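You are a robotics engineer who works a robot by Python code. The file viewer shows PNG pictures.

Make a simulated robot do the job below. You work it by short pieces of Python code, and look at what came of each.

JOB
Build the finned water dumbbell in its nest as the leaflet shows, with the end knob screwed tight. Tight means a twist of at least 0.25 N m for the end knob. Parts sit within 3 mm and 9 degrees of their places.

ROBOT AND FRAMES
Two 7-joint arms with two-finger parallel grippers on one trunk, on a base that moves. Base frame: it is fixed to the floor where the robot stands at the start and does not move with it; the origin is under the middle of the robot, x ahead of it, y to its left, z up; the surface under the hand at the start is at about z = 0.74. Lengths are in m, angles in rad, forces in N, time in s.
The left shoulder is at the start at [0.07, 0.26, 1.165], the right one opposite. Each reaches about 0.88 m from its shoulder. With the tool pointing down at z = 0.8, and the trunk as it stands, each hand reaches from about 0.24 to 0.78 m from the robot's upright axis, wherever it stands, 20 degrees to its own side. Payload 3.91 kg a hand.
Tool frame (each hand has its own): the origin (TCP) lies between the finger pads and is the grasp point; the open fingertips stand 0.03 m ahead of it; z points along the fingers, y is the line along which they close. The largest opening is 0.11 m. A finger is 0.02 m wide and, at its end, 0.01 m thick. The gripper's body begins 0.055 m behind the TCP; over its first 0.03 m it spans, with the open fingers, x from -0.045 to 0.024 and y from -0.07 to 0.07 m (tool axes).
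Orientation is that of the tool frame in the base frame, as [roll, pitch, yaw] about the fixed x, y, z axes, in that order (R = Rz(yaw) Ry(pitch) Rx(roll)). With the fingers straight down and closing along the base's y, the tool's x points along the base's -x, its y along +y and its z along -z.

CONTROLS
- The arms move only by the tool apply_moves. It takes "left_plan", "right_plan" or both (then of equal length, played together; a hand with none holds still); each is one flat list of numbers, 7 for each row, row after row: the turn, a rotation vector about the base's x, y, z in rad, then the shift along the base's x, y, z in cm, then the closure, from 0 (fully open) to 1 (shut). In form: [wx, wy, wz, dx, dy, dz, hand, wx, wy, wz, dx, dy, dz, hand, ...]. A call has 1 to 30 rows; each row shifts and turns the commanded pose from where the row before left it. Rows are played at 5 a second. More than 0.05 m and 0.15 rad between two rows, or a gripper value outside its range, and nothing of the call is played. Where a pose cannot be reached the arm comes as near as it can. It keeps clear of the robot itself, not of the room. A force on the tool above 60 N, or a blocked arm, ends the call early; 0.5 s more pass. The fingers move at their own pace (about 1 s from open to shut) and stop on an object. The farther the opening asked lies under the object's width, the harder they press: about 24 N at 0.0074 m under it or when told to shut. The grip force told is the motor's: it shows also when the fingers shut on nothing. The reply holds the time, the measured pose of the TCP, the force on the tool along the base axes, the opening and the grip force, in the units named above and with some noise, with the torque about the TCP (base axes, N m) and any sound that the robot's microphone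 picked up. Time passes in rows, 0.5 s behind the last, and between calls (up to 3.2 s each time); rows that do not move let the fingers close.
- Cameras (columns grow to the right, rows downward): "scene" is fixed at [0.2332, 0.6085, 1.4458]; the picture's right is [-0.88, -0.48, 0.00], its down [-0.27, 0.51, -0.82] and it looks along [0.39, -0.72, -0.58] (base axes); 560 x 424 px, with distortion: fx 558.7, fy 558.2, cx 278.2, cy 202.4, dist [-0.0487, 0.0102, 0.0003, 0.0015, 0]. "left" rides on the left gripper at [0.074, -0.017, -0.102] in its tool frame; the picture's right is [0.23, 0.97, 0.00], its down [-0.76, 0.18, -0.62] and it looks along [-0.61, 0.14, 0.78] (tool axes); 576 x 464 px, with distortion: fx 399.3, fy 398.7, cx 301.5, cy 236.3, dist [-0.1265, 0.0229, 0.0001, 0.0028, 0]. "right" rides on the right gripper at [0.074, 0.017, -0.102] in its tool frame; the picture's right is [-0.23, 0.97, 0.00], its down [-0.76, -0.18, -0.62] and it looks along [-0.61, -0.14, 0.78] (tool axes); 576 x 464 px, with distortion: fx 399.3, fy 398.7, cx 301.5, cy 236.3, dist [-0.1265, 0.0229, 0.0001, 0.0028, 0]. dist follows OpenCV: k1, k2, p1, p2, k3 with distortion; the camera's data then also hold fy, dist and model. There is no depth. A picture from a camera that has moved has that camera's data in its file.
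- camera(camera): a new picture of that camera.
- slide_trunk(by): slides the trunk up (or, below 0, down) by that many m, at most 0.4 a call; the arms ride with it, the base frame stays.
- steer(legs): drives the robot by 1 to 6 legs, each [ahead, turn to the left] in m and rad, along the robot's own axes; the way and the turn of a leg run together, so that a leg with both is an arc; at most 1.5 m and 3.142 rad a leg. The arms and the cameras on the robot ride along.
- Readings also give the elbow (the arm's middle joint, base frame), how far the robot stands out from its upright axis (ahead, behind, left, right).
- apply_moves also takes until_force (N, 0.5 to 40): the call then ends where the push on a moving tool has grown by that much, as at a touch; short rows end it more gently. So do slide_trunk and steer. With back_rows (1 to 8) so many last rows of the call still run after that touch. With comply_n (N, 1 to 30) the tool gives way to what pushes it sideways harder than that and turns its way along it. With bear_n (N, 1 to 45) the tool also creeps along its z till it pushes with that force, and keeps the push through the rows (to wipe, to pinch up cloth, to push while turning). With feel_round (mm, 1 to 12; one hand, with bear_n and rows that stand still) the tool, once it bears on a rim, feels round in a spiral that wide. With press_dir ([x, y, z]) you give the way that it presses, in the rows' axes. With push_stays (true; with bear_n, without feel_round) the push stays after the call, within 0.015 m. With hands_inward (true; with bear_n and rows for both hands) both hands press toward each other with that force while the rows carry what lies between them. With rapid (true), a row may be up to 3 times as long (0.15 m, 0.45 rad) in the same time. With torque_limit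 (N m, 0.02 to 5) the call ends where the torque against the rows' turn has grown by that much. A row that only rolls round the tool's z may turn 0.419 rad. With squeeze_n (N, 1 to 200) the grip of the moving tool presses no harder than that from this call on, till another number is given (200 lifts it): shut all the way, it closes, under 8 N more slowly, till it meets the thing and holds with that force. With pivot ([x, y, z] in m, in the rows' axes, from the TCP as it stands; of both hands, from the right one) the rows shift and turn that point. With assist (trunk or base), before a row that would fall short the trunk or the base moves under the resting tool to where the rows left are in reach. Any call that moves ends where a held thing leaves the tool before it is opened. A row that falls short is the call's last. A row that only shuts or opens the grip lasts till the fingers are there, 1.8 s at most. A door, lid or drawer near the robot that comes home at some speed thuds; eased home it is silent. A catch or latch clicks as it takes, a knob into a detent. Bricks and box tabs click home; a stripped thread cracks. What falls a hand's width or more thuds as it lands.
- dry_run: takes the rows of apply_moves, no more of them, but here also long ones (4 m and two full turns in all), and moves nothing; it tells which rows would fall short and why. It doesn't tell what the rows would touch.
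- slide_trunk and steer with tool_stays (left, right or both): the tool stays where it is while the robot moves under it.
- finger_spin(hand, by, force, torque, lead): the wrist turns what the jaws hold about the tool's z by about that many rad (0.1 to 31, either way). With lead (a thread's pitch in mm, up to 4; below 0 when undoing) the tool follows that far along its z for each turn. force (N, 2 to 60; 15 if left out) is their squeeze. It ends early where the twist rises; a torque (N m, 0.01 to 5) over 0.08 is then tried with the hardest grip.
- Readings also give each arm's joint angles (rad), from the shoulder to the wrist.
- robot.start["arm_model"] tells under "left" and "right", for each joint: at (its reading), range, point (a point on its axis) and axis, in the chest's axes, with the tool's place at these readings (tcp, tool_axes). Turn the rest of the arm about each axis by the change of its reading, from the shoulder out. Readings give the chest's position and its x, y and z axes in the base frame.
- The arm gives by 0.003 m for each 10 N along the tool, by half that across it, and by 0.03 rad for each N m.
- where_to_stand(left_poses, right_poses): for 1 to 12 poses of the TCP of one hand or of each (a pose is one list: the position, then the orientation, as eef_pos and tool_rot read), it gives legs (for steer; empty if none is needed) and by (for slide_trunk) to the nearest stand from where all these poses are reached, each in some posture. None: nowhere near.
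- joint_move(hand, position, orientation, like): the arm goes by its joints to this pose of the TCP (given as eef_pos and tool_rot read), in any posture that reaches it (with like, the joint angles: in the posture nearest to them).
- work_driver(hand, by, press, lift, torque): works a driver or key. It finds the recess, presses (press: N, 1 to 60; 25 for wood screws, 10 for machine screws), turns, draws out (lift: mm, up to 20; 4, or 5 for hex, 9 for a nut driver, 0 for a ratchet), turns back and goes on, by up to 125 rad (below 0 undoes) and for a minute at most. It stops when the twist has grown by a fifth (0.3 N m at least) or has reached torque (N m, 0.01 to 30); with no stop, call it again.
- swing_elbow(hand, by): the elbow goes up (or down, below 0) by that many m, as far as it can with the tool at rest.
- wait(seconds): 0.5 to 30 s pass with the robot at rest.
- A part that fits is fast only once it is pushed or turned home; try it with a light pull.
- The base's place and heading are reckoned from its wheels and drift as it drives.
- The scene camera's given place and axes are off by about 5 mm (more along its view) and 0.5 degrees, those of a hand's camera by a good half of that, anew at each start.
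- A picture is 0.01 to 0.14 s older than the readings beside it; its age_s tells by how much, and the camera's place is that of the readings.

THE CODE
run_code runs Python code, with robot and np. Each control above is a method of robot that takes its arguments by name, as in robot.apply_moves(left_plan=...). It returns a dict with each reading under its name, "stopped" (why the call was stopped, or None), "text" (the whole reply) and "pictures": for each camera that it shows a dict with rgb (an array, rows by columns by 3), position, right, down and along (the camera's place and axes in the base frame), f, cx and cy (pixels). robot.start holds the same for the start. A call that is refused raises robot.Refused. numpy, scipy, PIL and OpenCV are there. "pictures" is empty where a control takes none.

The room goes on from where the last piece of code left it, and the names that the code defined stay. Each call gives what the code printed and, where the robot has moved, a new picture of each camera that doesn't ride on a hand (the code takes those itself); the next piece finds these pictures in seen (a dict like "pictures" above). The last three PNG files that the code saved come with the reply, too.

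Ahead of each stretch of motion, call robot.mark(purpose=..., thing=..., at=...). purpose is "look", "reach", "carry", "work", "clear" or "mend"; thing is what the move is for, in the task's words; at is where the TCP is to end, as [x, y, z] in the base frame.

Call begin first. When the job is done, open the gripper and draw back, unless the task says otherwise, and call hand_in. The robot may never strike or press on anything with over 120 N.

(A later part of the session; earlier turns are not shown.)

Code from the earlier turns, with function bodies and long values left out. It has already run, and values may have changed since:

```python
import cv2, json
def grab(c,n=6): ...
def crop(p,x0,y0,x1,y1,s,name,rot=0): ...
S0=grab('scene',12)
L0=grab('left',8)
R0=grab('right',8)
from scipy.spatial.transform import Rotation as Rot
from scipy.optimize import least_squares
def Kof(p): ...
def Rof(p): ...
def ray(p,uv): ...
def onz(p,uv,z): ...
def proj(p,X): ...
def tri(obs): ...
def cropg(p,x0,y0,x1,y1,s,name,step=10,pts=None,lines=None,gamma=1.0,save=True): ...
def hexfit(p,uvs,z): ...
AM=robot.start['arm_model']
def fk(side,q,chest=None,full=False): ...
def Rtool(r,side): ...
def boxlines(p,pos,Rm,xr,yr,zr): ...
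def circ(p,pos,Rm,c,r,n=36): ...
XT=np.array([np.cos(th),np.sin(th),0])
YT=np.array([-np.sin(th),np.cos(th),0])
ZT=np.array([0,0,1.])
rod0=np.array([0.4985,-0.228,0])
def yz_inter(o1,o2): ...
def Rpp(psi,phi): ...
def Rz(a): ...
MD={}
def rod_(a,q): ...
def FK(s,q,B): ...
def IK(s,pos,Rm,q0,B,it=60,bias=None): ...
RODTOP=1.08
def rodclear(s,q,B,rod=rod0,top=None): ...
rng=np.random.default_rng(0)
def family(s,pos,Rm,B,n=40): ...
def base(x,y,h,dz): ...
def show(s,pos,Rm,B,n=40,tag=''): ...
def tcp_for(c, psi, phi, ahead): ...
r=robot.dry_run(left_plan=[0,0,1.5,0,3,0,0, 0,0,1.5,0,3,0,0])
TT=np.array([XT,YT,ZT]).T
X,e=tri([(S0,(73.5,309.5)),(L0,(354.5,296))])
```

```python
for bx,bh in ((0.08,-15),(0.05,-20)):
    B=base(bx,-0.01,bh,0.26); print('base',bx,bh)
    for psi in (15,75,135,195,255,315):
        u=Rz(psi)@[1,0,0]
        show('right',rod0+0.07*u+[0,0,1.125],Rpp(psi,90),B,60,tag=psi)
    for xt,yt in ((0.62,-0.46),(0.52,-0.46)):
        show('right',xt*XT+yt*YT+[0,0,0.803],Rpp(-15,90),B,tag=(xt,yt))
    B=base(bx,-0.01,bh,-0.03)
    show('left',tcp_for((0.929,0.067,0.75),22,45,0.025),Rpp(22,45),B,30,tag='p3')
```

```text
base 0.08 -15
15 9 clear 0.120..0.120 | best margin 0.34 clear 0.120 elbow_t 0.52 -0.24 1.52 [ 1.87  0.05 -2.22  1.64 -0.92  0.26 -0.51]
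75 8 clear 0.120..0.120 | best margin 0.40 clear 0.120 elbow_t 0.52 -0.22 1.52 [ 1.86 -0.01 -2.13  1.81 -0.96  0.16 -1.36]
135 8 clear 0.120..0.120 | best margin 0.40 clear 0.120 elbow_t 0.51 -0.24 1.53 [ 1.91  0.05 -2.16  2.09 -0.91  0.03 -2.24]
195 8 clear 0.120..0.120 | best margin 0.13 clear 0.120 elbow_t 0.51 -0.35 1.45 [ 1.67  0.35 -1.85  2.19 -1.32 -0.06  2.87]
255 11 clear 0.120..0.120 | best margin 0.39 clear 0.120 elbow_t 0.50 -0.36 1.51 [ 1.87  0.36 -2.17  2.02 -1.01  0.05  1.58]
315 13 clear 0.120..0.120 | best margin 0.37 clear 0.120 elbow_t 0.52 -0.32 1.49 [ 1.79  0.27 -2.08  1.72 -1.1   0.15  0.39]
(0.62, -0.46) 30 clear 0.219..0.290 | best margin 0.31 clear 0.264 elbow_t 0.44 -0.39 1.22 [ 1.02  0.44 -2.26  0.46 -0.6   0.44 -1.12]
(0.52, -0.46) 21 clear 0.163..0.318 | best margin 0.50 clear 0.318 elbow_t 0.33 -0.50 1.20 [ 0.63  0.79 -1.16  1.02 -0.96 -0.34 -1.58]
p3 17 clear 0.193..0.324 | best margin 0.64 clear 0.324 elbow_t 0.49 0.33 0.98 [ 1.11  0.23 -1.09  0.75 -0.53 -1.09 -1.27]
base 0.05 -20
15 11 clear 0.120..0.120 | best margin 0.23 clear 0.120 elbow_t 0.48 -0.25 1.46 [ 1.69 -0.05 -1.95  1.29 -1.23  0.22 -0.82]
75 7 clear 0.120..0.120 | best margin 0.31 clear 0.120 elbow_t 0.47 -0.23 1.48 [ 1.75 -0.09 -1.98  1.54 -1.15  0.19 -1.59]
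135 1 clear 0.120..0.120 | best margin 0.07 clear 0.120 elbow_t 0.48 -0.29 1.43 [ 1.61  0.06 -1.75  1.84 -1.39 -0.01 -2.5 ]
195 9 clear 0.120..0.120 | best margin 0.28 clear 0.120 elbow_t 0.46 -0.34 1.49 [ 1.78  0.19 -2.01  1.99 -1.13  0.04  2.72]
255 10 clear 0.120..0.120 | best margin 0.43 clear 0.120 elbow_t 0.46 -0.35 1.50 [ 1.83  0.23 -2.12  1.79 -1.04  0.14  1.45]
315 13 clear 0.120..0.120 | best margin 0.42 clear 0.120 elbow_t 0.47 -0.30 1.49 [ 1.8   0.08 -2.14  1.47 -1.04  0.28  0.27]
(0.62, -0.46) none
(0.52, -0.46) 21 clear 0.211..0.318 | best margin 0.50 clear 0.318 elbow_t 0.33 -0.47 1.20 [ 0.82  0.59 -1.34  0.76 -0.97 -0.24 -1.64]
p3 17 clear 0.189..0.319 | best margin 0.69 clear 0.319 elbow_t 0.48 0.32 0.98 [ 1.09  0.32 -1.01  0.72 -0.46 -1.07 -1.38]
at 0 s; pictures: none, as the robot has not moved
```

```python
LAST=dict(robot.start)
def upd(r,pr=True):
    global LAST
    LAST=r
    if pr: print(r['text'])
    return r
robot.mark(purpose='reach',thing='hub',at=[0.76,0.07,0.79])
upd(robot.slide_trunk(by=0.10),False)
upd(robot.steer(legs=[[0.08,-0.262]]))
S1=grab('scene',8);L1=grab('left',6);R1=grab('right',6)
cropg(L1,0,0,576,320,2.4,'a.png',step=20)
cropg(R1,0,0,576,320,2.4,'b.png',step=20)
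cropg(S1,330,50,420,270,5,'c.png')
```

```text
clock: 3.7
left_eef_pos: [0.5205, -0.1415, 1.2245]
left_tool_rot: [3.139, -0.001, 2.876]
left_contact_force: [-0.1, -0.3, 0.8]
left_torque: [-0.01, -0.01, 0.03]
left_width: 0.1101
left_finger_force: 0.2
left_joint angles: [2.332, -0.035, -1.887, 1.637, -1.166, 0.737, -3.011]
left_elbow: [0.4781, 0.1062, 1.5173]
right_eef_pos: [0.3121, -0.6012, 1.245]
right_tool_rot: [3.142, 0.0, 2.875]
right_contact_force: [0.4, -0.2, 0.8]
right_torque: [-0.01, -0.01, 0.01]
right_width: 0.1101
right_finger_force: 0.0
right_joint angles: [-0.112, 2.274, 0.248, 1.923, -1.379, 0.682, 2.124]
right_elbow: [0.0636, -0.5684, 1.5096]
trunk travel left (down, up): [-0.775, 0.165]
robot x, y, heading: [0.0847, -0.0108, -0.261]
stands out: [0.504, 0.284, 0.323, 0.626]
chest position: [0.0826, -0.0106, 1.2658]
chest axes: [[0.9652, -0.2614, 0.0003], [0.2614, 0.9652, 0.0], [-0.0002, 0.0001, 1.0]]
at 4 s; pictures: scene, a.png, b.png, c.png
```

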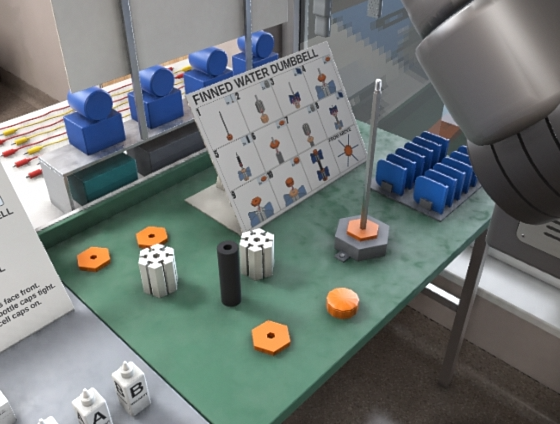

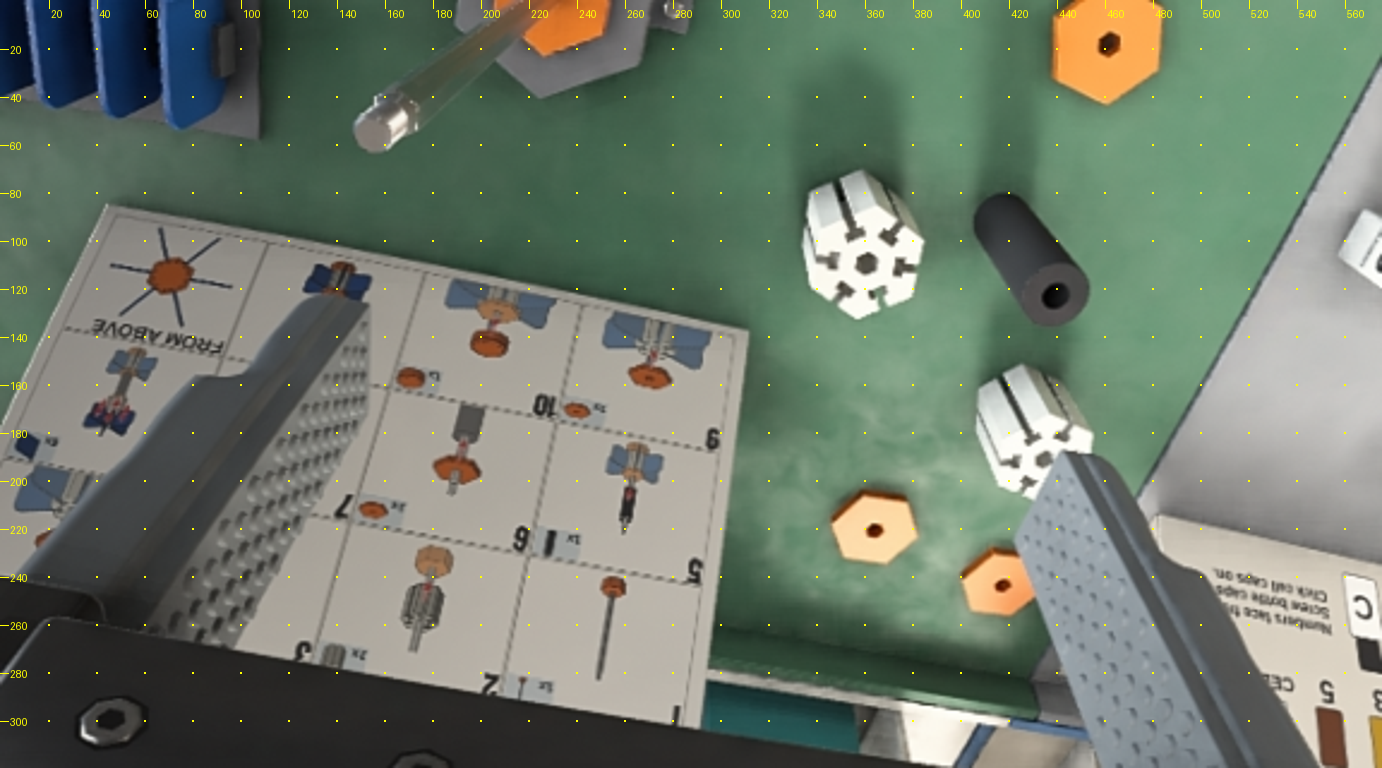

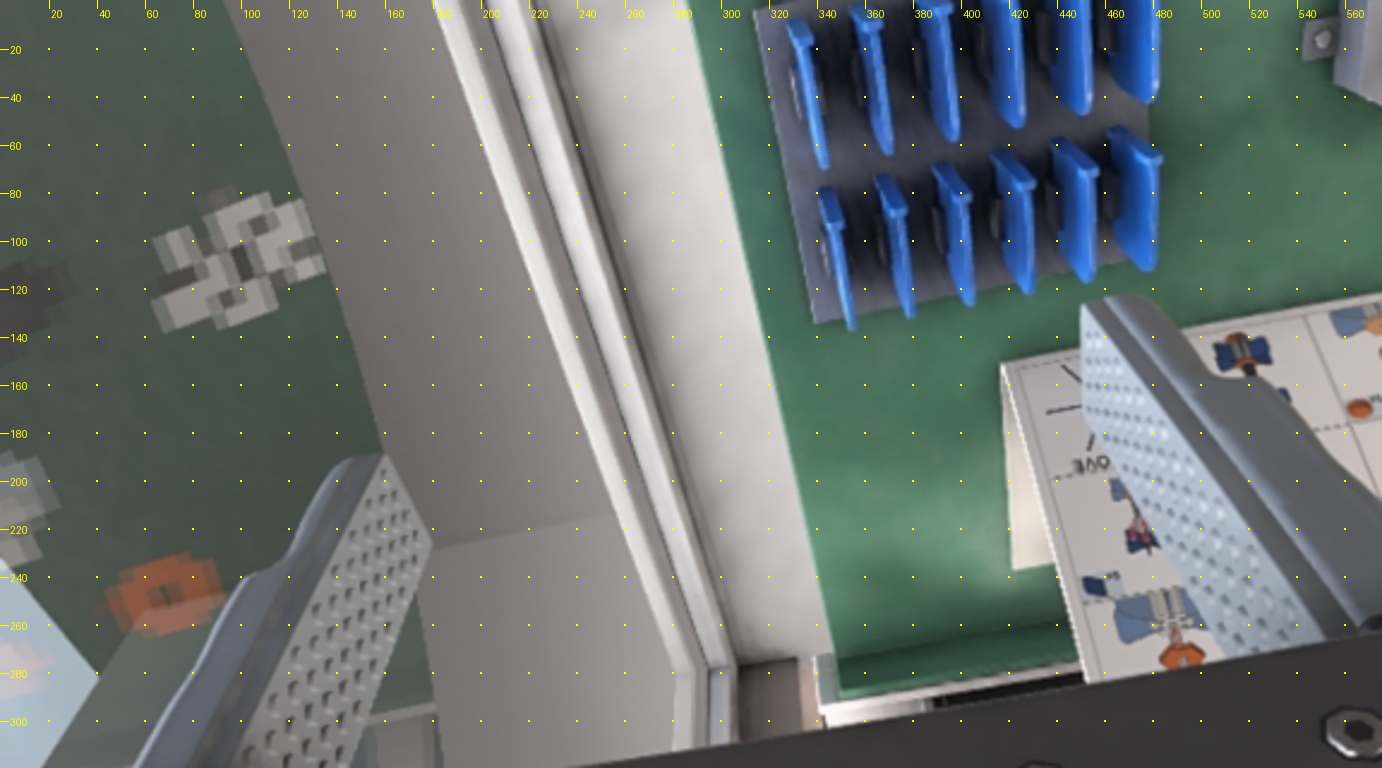

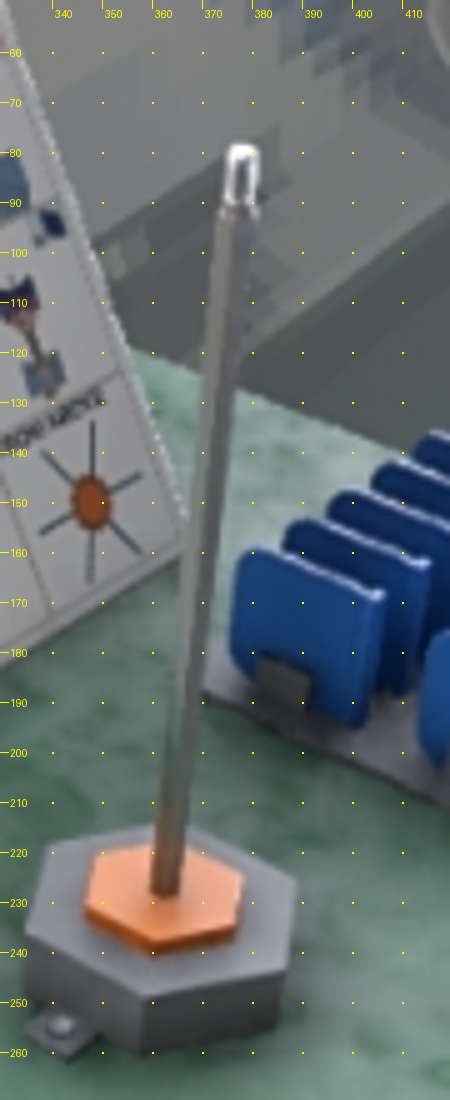

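```python
cropg(L1,135,20,205,75,16,'a.png',step=5)
crop(L1,0,80,320,305,4.2,'b.png',180)
cropg(L1,320,0,500,265,5,'c.png')
print(L1['position'],R1['position'])
```

```text
[ 0.4443 -0.1391  1.3264] [ 0.2442 -0.5666  1.3479]
at 4 s; pictures: a.png, b.png, c.png
```

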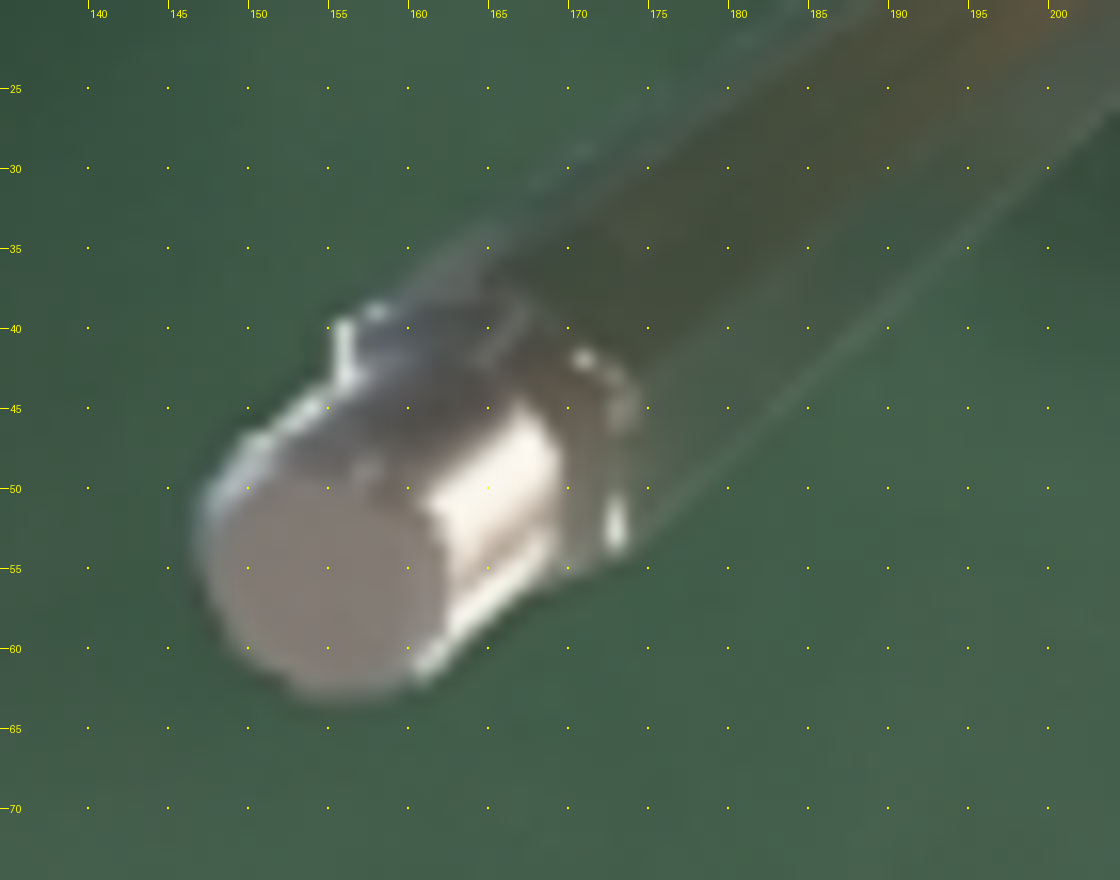

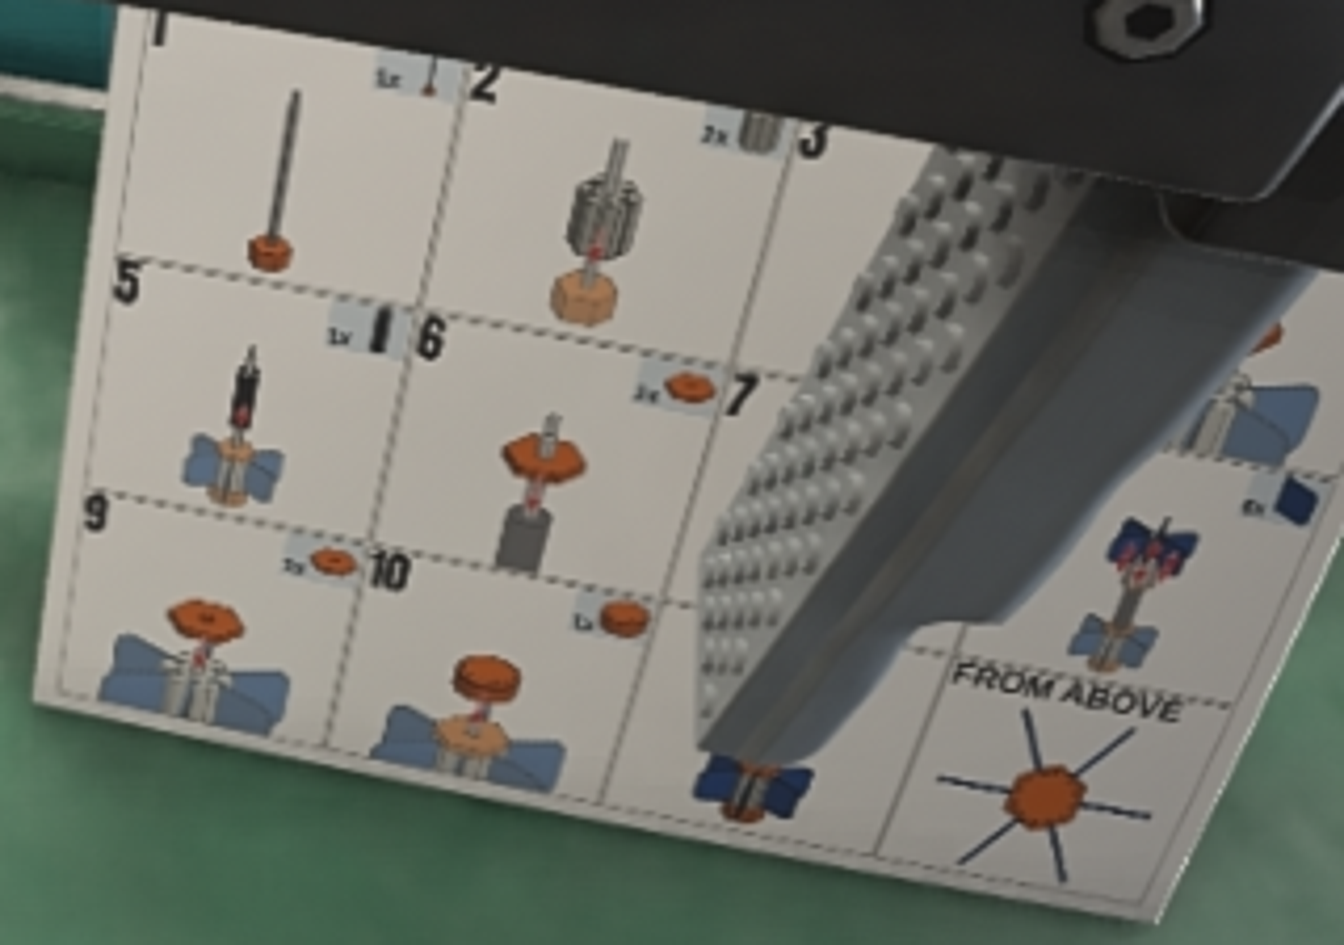

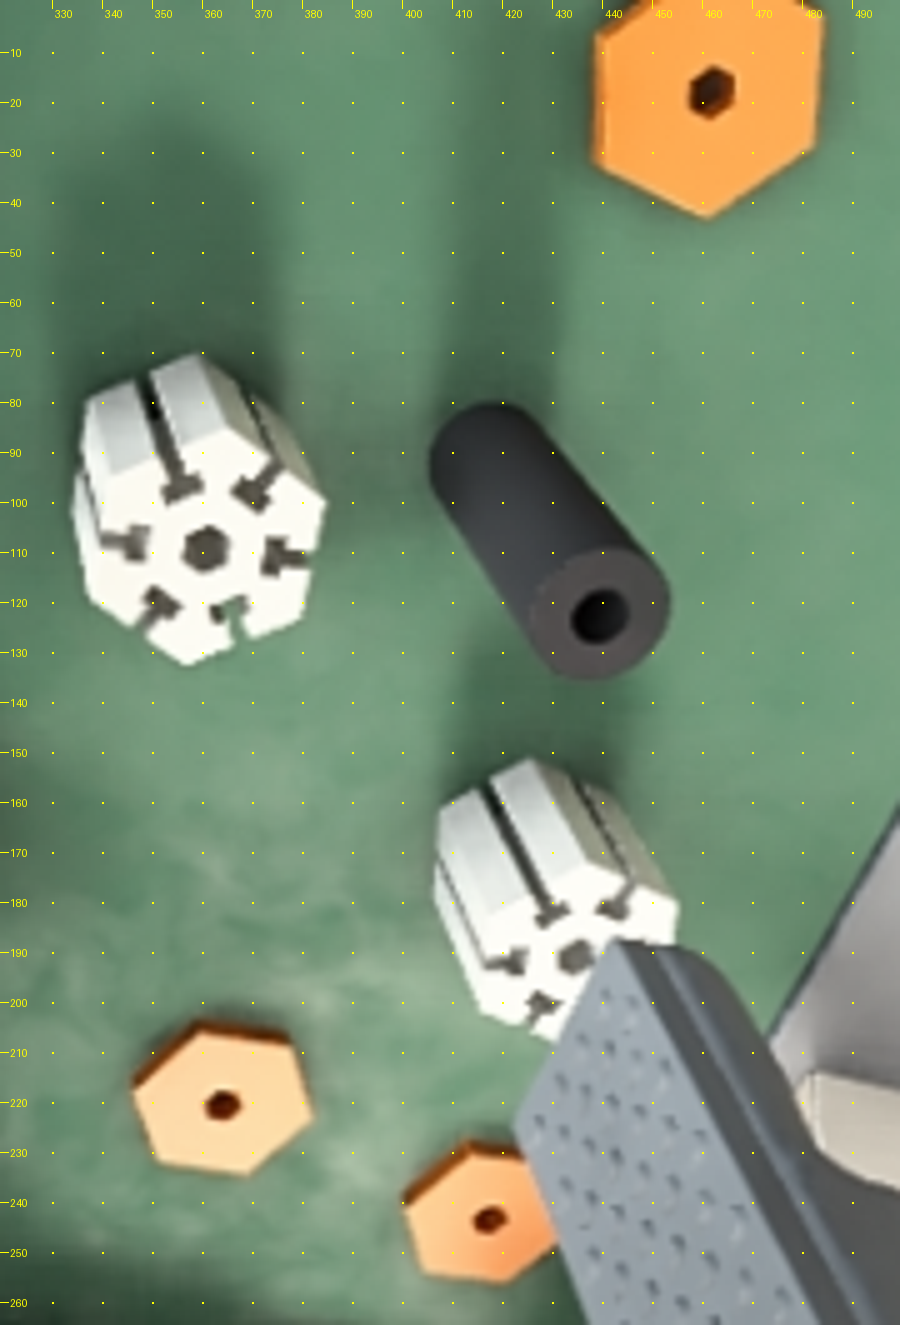

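```python
for nm,uv,z,old in [('hubA',(360.6,109.3),0.809,(0.6429,-0.0636)),('hubB',(434.7,191),0.809,(0.7755,0.0582)),('tube',(439.4,122.6),0.859,(0.642,0.0288)),('p1',(461.8,17.8),0.748,(0.5376,0.0749)),('p2',(364.1,220.4),0.748,(0.8742,-0.0376)),('p3',(417.4,243.3),0.748,(0.9288,0.0669))]:
    X=onz(L1,uv,z); print(nm,X,(X[:2]-old)*1000)
print(tri([(S1,(378,79.5)),(L1,(154.8,56.3))]))
for z in (1.08,1.084,1.088): print(onz(L1,(154.8,56.3),z), np.linalg.norm(onz(L1,(147.5,54),z)-onz(L1,(162.5,58),z)))
print(onz(L1,[(156,39),(166,37),(173.5,44),(173,53.5)],1.062)-onz(L1,(154.8,56.3),1.084))
print(onz(R1,[(551,16.5)],0.7465),onz(R0,(494.3,66.5),0.7465))
print(proj(S1,rod0+[0,0,1.061]),proj(S1,rod0+[0,0,1.084]),proj(S1,rod0+[0,0,0.777]))
```

```text
hubA [ 0.6419 -0.0671  0.809 ] [-1.0009 -3.5438]
hubB [0.7743 0.0544 0.809 ] [-1.1613 -3.8429]
tube [0.6416 0.0253 0.859 ] [-0.4136 -3.5186]
p1 [0.537 0.072 0.748] [-0.6085 -2.8797]
p2 [ 0.8725 -0.0412  0.748 ] [-1.7004 -3.6202]
p3 [0.9297 0.0639 0.748 ] [ 0.9192 -3.0221]
(array([ 0.499 , -0.2284,  1.083 ]), [array([0.2, 0. ]), array([0.3, 0.6])])
[ 0.4993 -0.2295  1.08  ] 0.00927003829107425
[ 0.4984 -0.2281  1.084 ] 0.009119550656478858
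[ 0.4975 -0.2266  1.088 ] 0.00896906302188351
[[-0.0057 -0.0049 -0.022 ]
 [-0.0064  0.0018 -0.022 ]
 [-0.0018  0.0058 -0.022 ]
 [ 0.0041  0.0043 -0.022 ]]
[[ 0.4819 -0.2941  0.7465]] [ 0.4804 -0.2902  0.7465]
[377.0826  92.089 ] [378.4776  79.099 ] [362.3701 227.1274]
at 4 s; pictures: none, as the robot has not moved
```

```python
for i in range(3):
    r=robot.wait(seconds=0.5); upd(r,False)
    p=robot.camera(camera='left')['pictures']['left']
    Rm=Rtool(r,'left')
    print(r['clock'],r['left_eef_pos'],r['left_tool_rot'],p['position'],p['along'],Rm.T@(p['position']-r['left_eef_pos']))
print(repr(p['position']), p['position'].tolist(), np.array(r['left_eef_pos']).tolist())
print(robot.camera(camera='left')['text'])
```

```text
4.2 [0.5208, -0.142, 1.2244] [3.138, -0.001, 2.876] [ 0.4458 -0.1382  1.3267] [ 0.6226 -0.0197 -0.7823] [ 0.0735 -0.0157 -0.1023]
4.7 [0.5209, -0.142, 1.2243] [3.139, -0.001, 2.876] [ 0.4459 -0.1382  1.3267] [ 0.6226 -0.0198 -0.7823] [ 0.0735 -0.0158 -0.1024]
5.2 [0.5209, -0.1419, 1.2244] [3.139, -0.001, 2.876] [ 0.4459 -0.1381  1.3267] [ 0.6226 -0.0199 -0.7823] [ 0.0735 -0.0158 -0.1023]
array([ 0.4459, -0.1381,  1.3267]) [0.4459, -0.1381, 1.3267] [0.5209, -0.1419, 1.2244]
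taken
at 5 s; pictures: scene
```

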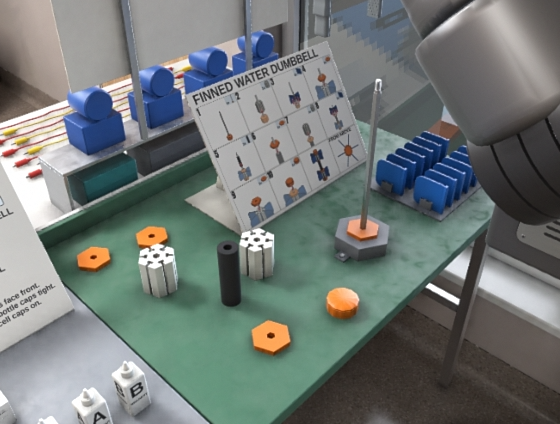

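```python
L1b=grab('left',6); R1b=grab('right',6)
def gray(p): return np.clip(p['rgb'],0,255).astype(np.float32).mean(2)
def track(p,q,uv,h=12):
    a=gray(p).astype(np.uint8);b=gray(q).astype(np.uint8)
    o,s,e=cv2.calcOpticalFlowPyrLK(a,b,np.float32(uv).reshape(-1,1,2),None,winSize=(2*h+1,2*h+1),maxLevel=2,criteria=(3,50,0.001))
    return o.reshape(-1,2)
uv=np.array([(154.8,56.3),(360.6,109.3),(364.1,220.4),(70,114)]); zz=[1.083,0.809,0.748,0.78]
o=track(L1,L1b,uv)
for a,b,z in zip(uv,o,zz): print(b-a, proj(L1b,onz(L1,a,z))-a)
print(L1['along'],L1b['along'],L1['right'],L1b['right'])
print(R1['position'],R1b['position'],R1['along'],R1b['along'],LAST['right_eef_pos'],LAST['right_tool_rot'])
uv=np.array([(551,16.5),(418,152),(334,16)]); o=track(R1,R1b,uv)
for a,b in zip(uv,o): print(b-a, proj(R1b,onz(R1,a,0.76))-a)
print(LAST['text'])
```

```text
[ 0.1312 -0.2941] [-2.9617 -2.1649]
[ 0.1821 -0.1529] [-1.575  -0.9133]
[ 0.1601 -0.089 ] [-1.1967 -0.5527]
[ 0.0683 -0.1342] [-1.7804 -0.3961]
[ 0.6232 -0.0215 -0.7818] [ 0.6226 -0.0199 -0.7823] [ 0.0339  0.9994 -0.0005] [0.0342 0.9994 0.0018]
[ 0.2442 -0.5666  1.3479] [ 0.2446 -0.5671  1.3476] [ 0.5492 -0.2973 -0.781 ] [ 0.5489 -0.2971 -0.7813] [0.312, -0.6013, 1.2461] [3.142, 0.0, 2.875]
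[ 0.1298 -0.181 ] [ 0.3185 -0.2343]
[ 0.0994 -0.1051] [ 0.2235 -0.0885]
[-0.0286 -0.2241] [ 0.1742 -0.2351]
clock: 5.2
left_eef_pos: [0.5209, -0.1419, 1.2244]
left_tool_rot: [3.139, -0.001, 2.876]
left_contact_force: [-0.4, -0.9, -0.2]
left_mean force: [-0.02, 0.25, 0.17]
left_torque: [0.0, -0.01, 0.0]
left_width: 0.1101
left_finger_force: 0.1
left_joint angles: [2.332, -0.035, -1.887, 1.637, -1.166, 0.737, -3.011]
left_elbow: [0.4781, 0.1062, 1.5173]
right_eef_pos: [0.312, -0.6013, 1.2461]
right_tool_rot: [3.142, 0.0, 2.875]
right_contact_force: [-0.2, -1.1, 1.0]
right_mean force: [-0.21, 0.27, 0.36]
right_torque: [0.0, 0.0, 0.0]
right_width: 0.1101
right_finger_force: 0.1
right_joint angles: [-0.112, 2.274, 0.248, 1.923, -1.379, 0.682, 2.124]
right_elbow: [0.0636, -0.5684, 1.5096]
trunk travel left (down, up): [-0.775, 0.165]
robot x, y, heading: [0.0846, -0.0108, -0.261]
stands out: [0.505, 0.284, 0.323, 0.627]
chest position: [0.0819, -0.0113, 1.2654]
chest axes: [[0.9652, -0.2615, -0.0002], [0.2615, 0.9652, 0.0003], [0.0001, -0.0003, 1.0]]
at 5 s; pictures: none, as the robot has not moved
```

```python
from scipy.interpolate import PchipInterpolator
CAMOFF={'left':np.array([0.0737,-0.0168,-0.1020]),'right':np.array([0.0737,0.0168,-0.1020])}
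def chestB(r=None):
    r=r or LAST
    return (np.array(r['chest position']),np.array(r['chest axes']).T)
def meas(s,r=None):
    r=r or LAST
    return np.array(r[s+'_eef_pos']),Rtool(r,s)
def pp_of(Rm):
    y=Rm[:,1]; psi=np.degrees(np.arctan2(y[0],-y[1])); h=Rz(psi)@[1,0,0]
    return psi,np.degrees(np.arctan2(-Rm[2,2],Rm[:,2]@h))
CMD={}
GRIP={'left':0.,'right':0.}
def resync(s):
    p,Rm=meas(s); CMD[s]=(p,Rm)
resync('left');resync('right')
def g_of(w): return float(np.clip(1-w/0.11,0,1))
def path(s,wps,vmax=0.042,wmax=0.135,nmin=2,ease=True,psi0=None):
    """wps: list of (pos,psi,phi,grip); smooth curve from the commanded pose; returns list of (pos,R,grip)"""
    p0,R0_=CMD[s]; a,b=pp_of(R0_)
    ref=wps[0][1] if psi0 is None else psi0
    a+=360*np.round((ref-a)/360)
    dR=Rot.from_matrix(R0_@Rpp(a,b).T).as_rotvec()
    W=np.array([np.r_[p0,a,b,GRIP[s]]]+[np.r_[w[0],w[1],w[2],w[3]] for w in wps],float)
    d=np.maximum(np.linalg.norm(np.diff(W[:,:3],axis=0),axis=1)/vmax,np.radians(np.linalg.norm(np.diff(W[:,3:5],axis=0),axis=1))/wmax)+1e-3
    t=np.r_[0,np.cumsum(d)]; f=PchipInterpolator(t,W)
    tt=np.linspace(0,t[-1],600); V=f(tt)
    ds=np.maximum(np.linalg.norm(np.diff(V[:,:3],axis=0),axis=1)/vmax,np.radians(np.linalg.norm(np.diff(V[:,3:5],axis=0),axis=1))/wmax)+1e-7
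    sacc=np.r_[0,np.cumsum(ds)]; Ltot=sacc[-1]
    n=max(nmin,int(np.ceil(Ltot)))
    while True:
        w=np.ones(n)
        if ease and n>=3:
            w[0]=0.5; w[-1]=0.3
            if n>=5: w[-2]=0.65
        if w.sum()>=Ltot: break
        n+=1
    sv=np.cumsum(w)/w.sum()*Ltot
    V=f(np.interp(sv,sacc,tt)); out=[]
    for v,sx in zip(V,sv):
        out.append((v[:3],Rot.from_rotvec(dR*(1-sx/Ltot)).as_matrix()@Rpp(v[3],v[4]),float(np.clip(v[5],0,1))))
    return out
def torows(s,poses,start=None):
    p,Rm=start or CMD[s]; rows=[]
    for q,Rq,g in poses:
        rows+=list(Rot.from_matrix(Rq@Rm.T).as_rotvec())+list((q-p)*100)+[g]; p,Rm=q,Rq
    return [float(x) for x in rows]
LOG=[]
def brief(s,r=None):
    r=r or LAST
    p,Rm=meas(s,r); t,Rt,pts,_=FK(s,r[s+'_joint angles'],chestB(r))
    print(f"[{s}] t={r['clock']} pos",p,'psi/phi %.2f %.2f'%pp_of(Rm),'meas-cmd',np.round((p-CMD[s][0])*1000,1),np.round(np.degrees(Rot.from_matrix(Rm@CMD[s][1].T).as_rotvec()),2),'fk-cmd',np.round((t-CMD[s][0])*1000,1))
    print('    F',r[s+'_contact_force'],'mean',r.get(s+'_mean force'),'T',r[s+'_torque'],'w',r[s+'_width'],r[s+'_finger_force'],'q',r[s+'_joint angles'],'elb_t',np.round(np.array(r[s+'_elbow'])@TT,3),'chz',r['chest position'][2],'| stopped:',r['stopped'])
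KNOWN=('clock','left_','right_','trunk travel','robot x','stands out','chest ')
def extra(r):
    for l in r['text'].split('\n'):
        if not l.startswith(KNOWN): print('   >>',l)
def play(plans,pr=True,**kw):
    """plans: {side: poses}"""
    n=max(len(v) for v in plans.values())
    plans={s:list(v)+[v[-1]]*(n-len(v)) for s,v in plans.items()}
    nch=int(np.ceil(n/30)); step=int(np.ceil(n/nch))
    for i in range(0,n,step):
        args={s+'_plan':torows(s,v[i:i+step]) for s,v in plans.items()}
        r=robot.apply_moves(**args,**kw); upd(r,False)
        for s,v in plans.items():
            e=v[i:i+step][-1]; CMD[s]=(e[0].copy(),e[1].copy()); GRIP[s]=e[2]
        LOG.append(({k:v for k,v in r.items() if k!='pictures'},{s:CMD[s] for s in CMD}))
        if r['stopped']: break
    if pr:
        for s in plans: brief(s)
        extra(r)
    if r['stopped'] or kw.get('bear_n') or kw.get('comply_n'):
        for s in plans: resync(s)
    return r
def dry(plans):
    n=max(len(v) for v in plans.values())
    plans={s:list(v)+[v[-1]]*(n-len(v)) for s,v in plans.items()}
    idx=np.unique(np.round(np.linspace(0,n-1,min(n,30))).astype(int))
    print(n,'rows:',robot.dry_run(**{s+'_plan':torows(s,[v[i] for i in idx]) for s,v in plans.items()})['text'])
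def sim(s,poses,q=None,B=None,every=3):
    q=np.array(LAST[s+'_joint angles'] if q is None else q); B=B or chestB()
    for i,(p,Rm,g) in enumerate(poses):
        q,ok=IK(s,p,Rm,q,B); t,Rt,pts,_=FK(s,q,B)
        if i%every==0 or i==len(poses)-1 or not ok: print(i,ok,np.round(p@TT,3),np.round(q,2),'elb',np.round(pts[3]@TT,2),'j5',np.round(pts[4]@TT,2),'clr %.3f'%rodclear(s,q,B).min())
    return q
rod0=np.array([0.4984,-0.2300,0]); RODTOP=1.083
hubB=np.array([0.7750,0.0555,0.74]); psiB=305.3
gp=tcp_for(hubB+[0,0,0.040],psiB,35,0.012); print(gp)
pre=gp-0.06*Rpp(psiB,35)[:,2]+[0,0,0.03]
PL=path('left',[((0.62,0.02,1.15),235,72,0),(pre+[-0.02,0.02,0.07],psiB-8,40,0.1),(pre,psiB,35,0.15)],psi0=165)
dry({'left':PL}); sim('left',PL)
```

```text
[0.7693 0.0635 0.7869]
22 rows: every row is in reach
0 True [0.542 0.009 1.224] [ 2.33 -0.01 -1.89  1.64 -1.18  0.74 -2.97] elb [0.43 0.24 1.52] j5 [0.49 0.01 1.47] clr 0.220
3 True [0.557 0.071 1.211] [ 2.26  0.15 -1.89  1.7  -1.23  0.73 -2.7 ] elb [0.45 0.3  1.5 ] j5 [0.53 0.08 1.46] clr 0.242
6 True [0.574 0.128 1.185] [ 2.16  0.35 -1.89  1.74 -1.23  0.68 -2.43] elb [0.46 0.37 1.46] j5 [0.56 0.16 1.44] clr 0.270
9 True [0.594 0.18  1.15 ] [ 2.05  0.55 -1.87  1.77 -1.17  0.58 -2.17] elb [0.46 0.44 1.41] j5 [0.58 0.24 1.4 ] clr 0.306
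12 True [0.613 0.23  1.099] [ 1.9   0.78 -1.84  1.82 -1.03  0.43 -1.96] elb [0.43 0.52 1.35] j5 [0.58 0.34 1.34] clr 0.347
15 True [0.633 0.275 1.026] [ 1.67  0.99 -1.82  1.84 -0.76  0.21 -1.84] elb [0.39 0.57 1.28] j5 [0.56 0.42 1.24] clr 0.389
18 True [0.663 0.306 0.926] [ 1.31  1.05 -1.82  1.76 -0.28 -0.01 -1.84] elb [0.36 0.58 1.2 ] j5 [0.53 0.46 1.1 ] clr 0.418
21 True [0.689 0.292 0.851] [ 1.09  0.92 -1.81  1.58  0.02 -0.1  -1.86] elb [0.37 0.55 1.14] j5 [0.52 0.44 1.  ] clr 0.403
at 5 s; pictures: scene
```

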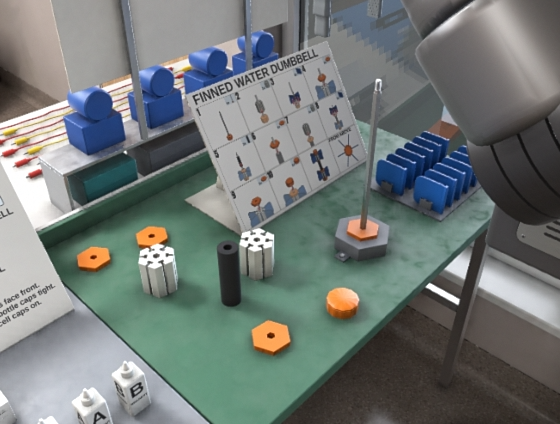

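```python
robot.mark(purpose='reach',thing='hub',at=[float(v) for v in gp])
r=play({'left':PL})
VIEWS=[]
def look(c,n=5):
    p=grab(c,n); p['cam']=c
    if c!='scene':
        p['eef']=meas(c); p['cmd']=(CMD[c][0].copy(),CMD[c][1].copy()); t,Rt,_,_=FK(c,LAST[c+'_joint angles'],chestB()); p['fk']=(t,Rt); p['w']=LAST[c+'_width']; p['q']=np.array(LAST[c+'_joint angles'])
    VIEWS.append(p); return p
L2=look('left')
cropg(L2,0,0,576,330,2.4,'a.png',step=20)
```

```text
[left] t=10.2 pos [0.7393 0.1024 0.8505] psi/phi -54.19 34.88 meas-cmd [-1.6 -1.2 -0.8] [-0.18  0.05  0.51] fk-cmd [-1.2 -0.4 -0.8]
    F [-1.3, 0.1, -0.5] mean None T [0.02, -0.01, 0.0] w 0.0938 0.0 q [1.094, 0.916, -1.826, 1.587, 0.035, -0.108, -1.85] elb_t [0.374 0.552 1.142] chz 1.2669 | stopped: None
   >> left joints allow a turn about the tool's z of: [1.396, -5.934]
at 10 s; pictures: scene, a.png
```

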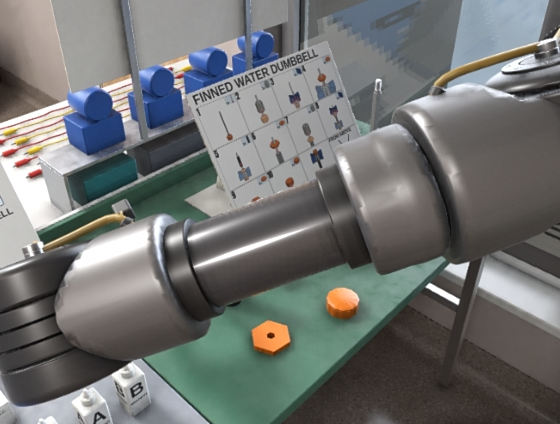

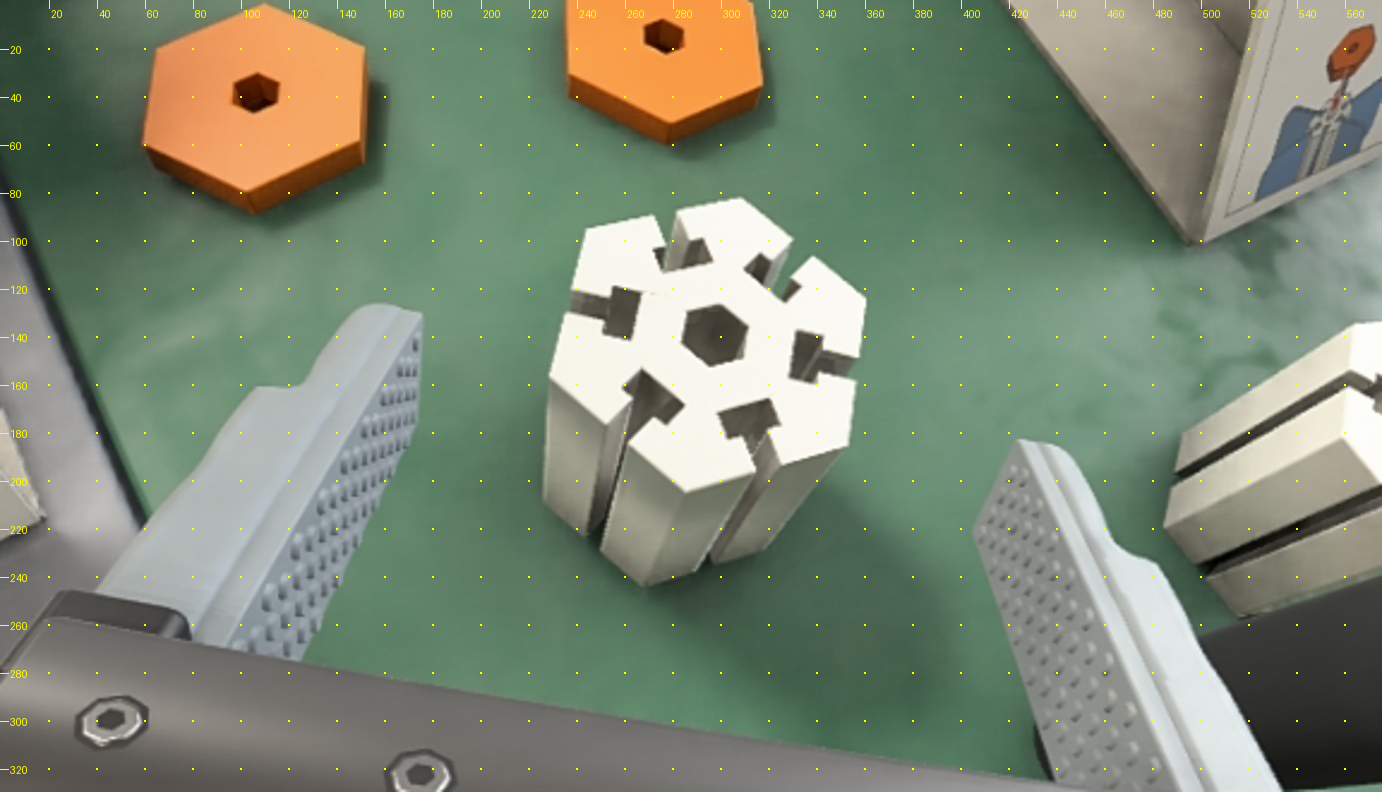

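```python
from scipy.ndimage import map_coordinates, gaussian_filter1d
def hexv(R,a0=0): 
    a=np.radians(a0+60*np.arange(6)); return np.c_[R*np.cos(a),R*np.sin(a),0*a]
def polysegs(V): return [(V[i],V[(i+1)%len(V)]) for i in range(len(V))]
HUB=dict(a=0.0294,hole=0.0058,wn=0.0053,wh=0.0105,r1=0.0160,r2=0.0217,h=0.070)
def hub_top(d=None,slots=range(6),hole=True,outer=True):
    d=d or HUB; a=d['a']; hs=a*np.tan(np.pi/6); S=[]
    for k in range(6):
        M=Rz(30+60*k); n=d['wn']/2;h=d['wh']/2
        f=lambda x,y:M@np.array([x,y,0])
        if outer: S+=[(f(a,-hs),f(a,-n)),(f(a,n),f(a,hs))]
        if k in slots:
            S+=[(f(a,n),f(d['r2'],n)),(f(d['r2'],-n),f(a,-n)),(f(d['r2'],h),f(d['r1'],h)),(f(d['r1'],h),f(d['r1'],-h)),(f(d['r1'],-h),f(d['r2'],-h)),(f(d['r2'],n),f(d['r2'],h)),(f(d['r2'],-h),f(d['r2'],-n))]
    if hole: S+=polysegs(hexv(d['hole']/np.cos(np.pi/6)))
    return np.array(S)
def place(S,pos,Rm): return np.asarray(S)@Rm.T+pos
def findedges(p,S,rad=3,sp=2.0,margin=1.5,minmag=6,mask=None):
    """returns seg index, param t, pixel found"""
    img=p['rgb']; out=[]
    for i,(A,B) in enumerate(S):
        a,b=proj(p,A),proj(p,B); Lp=np.linalg.norm(b-a)
        if Lp<2*margin+0.5: continue
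        n=max(1,int((Lp-2*margin)/sp)+1)
        ts=np.linspace(margin/Lp,1-margin/Lp,n) if n>1 else np.array([0.5])
        U=proj(p,A+ts[:,None]*(B-A)); tg=(b-a)/Lp; nr=np.array([-tg[1],tg[0]])
        s=np.arange(-rad-1,rad+1.01,0.25)
        for t,u in zip(ts,U):
            if not(rad+1<u[0]<img.shape[1]-rad-2 and rad+1<u[1]<img.shape[0]-rad-2): continue
            if mask is not None and not mask(u): continue
            prof=0
            for o in (-0.7,0,0.7):
                Q=u+o*tg+s[:,None]*nr
                prof=prof+np.stack([map_coordinates(img[...,c],[Q[:,1],Q[:,0]],order=1) for c in range(3)],1)/3
            g=np.linalg.norm(gaussian_filter1d(prof,2.0,axis=0,order=1),axis=1)*4/np.sqrt(3)
            gw=g*np.exp(-0.5*(s/(1.2*rad))**2)
            k=4+np.argmax(gw[4:-4])
            for _ in range(4):
                if k+1<len(s)-1 and g[k+1]>g[k]: k+=1
                elif k-1>0 and g[k-1]>g[k]: k-=1
            if g[k]<minmag or abs(s[k])>rad: continue
            den=g[k-1]-2*g[k]+g[k+1]; dk=0.5*(g[k-1]-g[k+1])/den if den<0 else 0
            out.append((i,t,*(u+(s[k]+0.25*np.clip(dk,-1,1))*nr)))
    return np.array(out).reshape(-1,4)
def edgeres(p,S,E):
    if len(E)==0: return np.zeros(0)
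    i=E[:,0].astype(int); A=S[i,0];B=S[i,1]; t=E[:,1:2]
    u=proj(p,A+t*(B-A)); v=proj(p,A+(t+0.01)*(B-A)); tg=v-u; tg/=np.linalg.norm(tg,axis=1)[:,None]
    return (E[:,2]-u[:,0])*-tg[:,1]+(E[:,3]-u[:,1])*tg[:,0]
def fit(model,x0,rads=(4,2.5,1.5),prior=None,scale=None,**kw):
    """model(x)-> list of (picture,segments[,mask])"""
    x=np.array(x0,float)
    for rad in rads:
        Es=[findedges(m[0],m[1],rad,mask=(m[2] if len(m)>2 else None),**kw) for m in model(x)]
        def f(x):
            r=[edgeres(m[0],m[1],E) for m,E in zip(model(x),Es)]
            if prior is not None: r.append(prior(x))
            return np.concatenate(r)
        o=least_squares(f,x,loss='soft_l1',f_scale=0.3,x_scale='jac' if scale is None else scale,diff_step=None); x=o.x
    r=o.fun; fit.last=(len(r),np.median(np.abs(r))); fit.Es=Es
    try: fit.sd=np.sqrt(np.diag(np.linalg.inv(o.jac.T@o.jac)))*0.3
    except: fit.sd=None
    return x
def overlay(p,S,name,pad=15,s=None,E=None,gamma=1.0):
    U=proj(p,np.asarray(S).reshape(-1,3)); H,W=p['rgb'].shape[:2]
    x0,y0=np.maximum(U.min(0)-pad,0).astype(int); x1,y1=np.minimum(U.max(0)+pad,(W,H)).astype(int)
    s=s or min(14,1100/max(x1-x0,y1-y0))
    return cropg(p,x0,y0,x1,y1,s,name,lines=[[proj(p,a),proj(p,b)] for a,b in S],pts=None if E is None else E[:,2:],gamma=gamma,save=name is not None)
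c0=onz(L2,(297,139),0.809); print(c0)
print(hexfit(L2,[(243.5,95),(308,81.5),(360,123),(353,185),(285.5,204.5),(228,156)],0.809))
keys=['a','hole','wn','wh','r1','r2']
def m1(x):
    d=dict(zip(keys,x[3:]/1000)); return [(L2,place(hub_top(d),[x[0]/1000,x[1]/1000,0.809],Rz(x[2])))]
x=fit(m1,np.r_[c0[:2]*1000,5.3,[HUB[k]*1000 for k in keys]]); print(x,fit.last)
overlay(L2,m1(x)[0][1],'a.png',E=fit.Es[0]);
```

```text
[0.7711 0.0606 0.809 ]
(array([0.7711, 0.0604]), np.float64(0.03315847579865353), np.float64(4.350442646178395))
[770.9251  60.4275   4.1235  28.7126   6.1357   5.0255  10.9151  15.4064  21.1513] (415, np.float64(0.07299614748031134))
at 10 s; pictures: a.png
```

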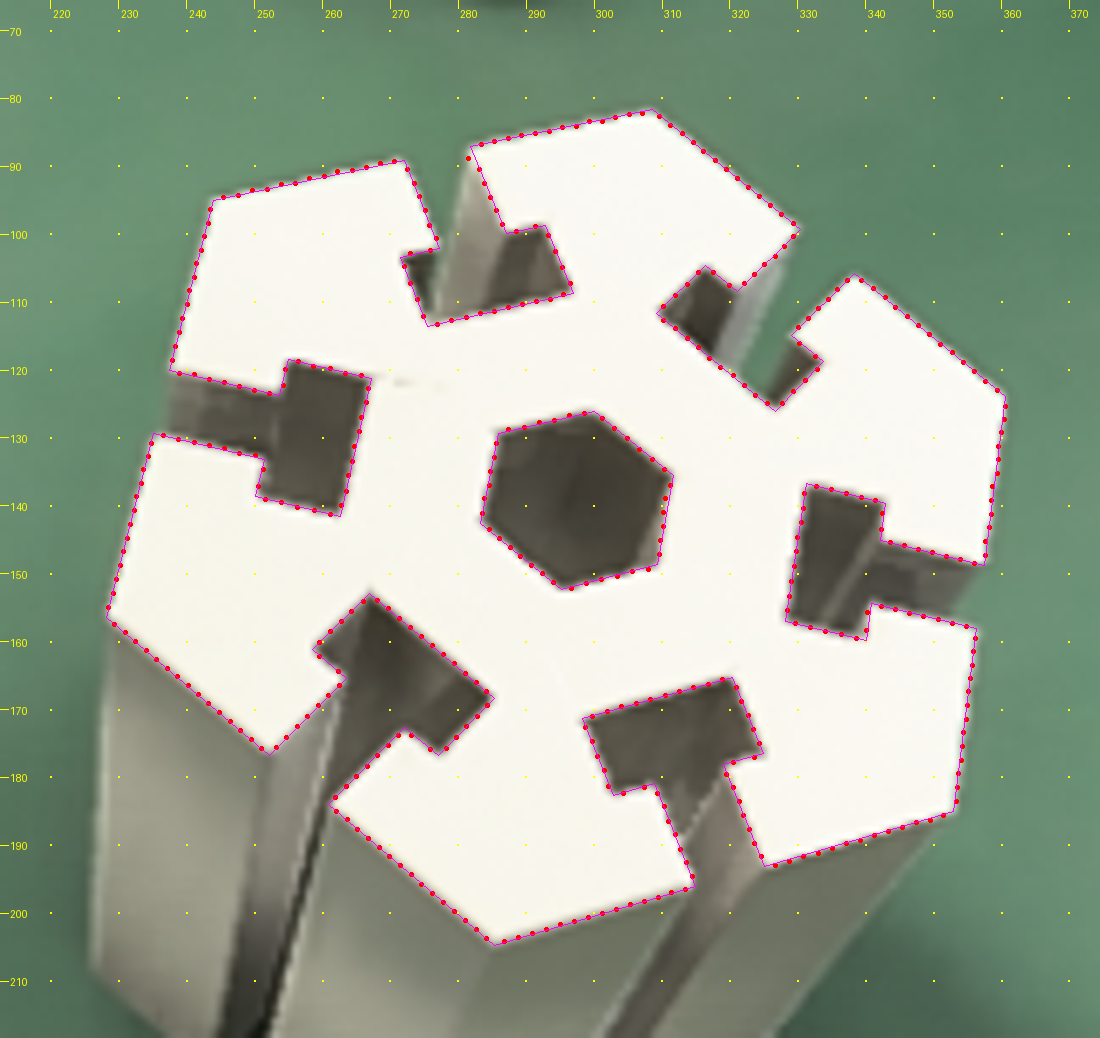

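```python
NOM={}
def camtool_nom(s,p,Rt):
    return Rt.T@Rof(p)
for s,p in (('left',L0),('right',R0)):
    print(camtool_nom(s,p,Rtool(robot.start,s)))
def nomR(s):
    sg=1 if s=='left' else -1
    along=np.array([-0.6075,0.1415*sg,0.7817]); along/=np.linalg.norm(along)
    right=np.array([0.2268*sg,0.974,0]); right-=along*(right@along); right/=np.linalg.norm(right)
    return np.array([right,np.cross(along,right),along]).T
print(nomR('left'))
def toolcam(p,s,x=np.zeros(6)):
    """picture p with the camera's pose given in the tool frame; x = shift mm, turn deg (tool axes)"""
    q=dict(p); Rc=Rot.from_rotvec(np.radians(x[3:6])).as_matrix()@nomR(s)
    q['position']=CAMOFF[s]+x[:3]/1000; q['right'],q['down'],q['along']=Rc.T; return q
def fingersegs(w,hw=0.01,zt=0.03,tap=0.0):
    S=[]
    for sg in (-1,1):
        y=sg*w/2
        S+=[([hw,y,zt],[hw+tap*0.05,y,zt-0.05]),([-hw,y,zt],[-hw-tap*0.04,y,zt-0.04]),([-hw,y,zt],[hw,y,zt])]
    return np.array(S)
q=toolcam(L2,'left')
Ls=[[proj(q,a+(b-a)*t) for t in np.linspace(0,1,8)] for a,b in fingersegs(0.0938)]
cropg(q,70,110,200,280,7,'a.png',lines=Ls); cropg(q,390,170,520,330,7,'b.png',lines=Ls);
```

```text
[[ 0.2285 -0.7624 -0.6054]
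 [ 0.9735  0.179   0.142 ]
 [ 0.0001 -0.6219  0.7831]]
[[-0.2273 -0.7617 -0.6068]
 [ 0.9738 -0.1769 -0.1427]
 [ 0.0014 -0.6234  0.7819]]
[[ 0.2268 -0.7613 -0.6075]
 [ 0.9739  0.1773  0.1415]
 [-0.     -0.6237  0.7816]]
at 10 s; pictures: a.png, b.png
```

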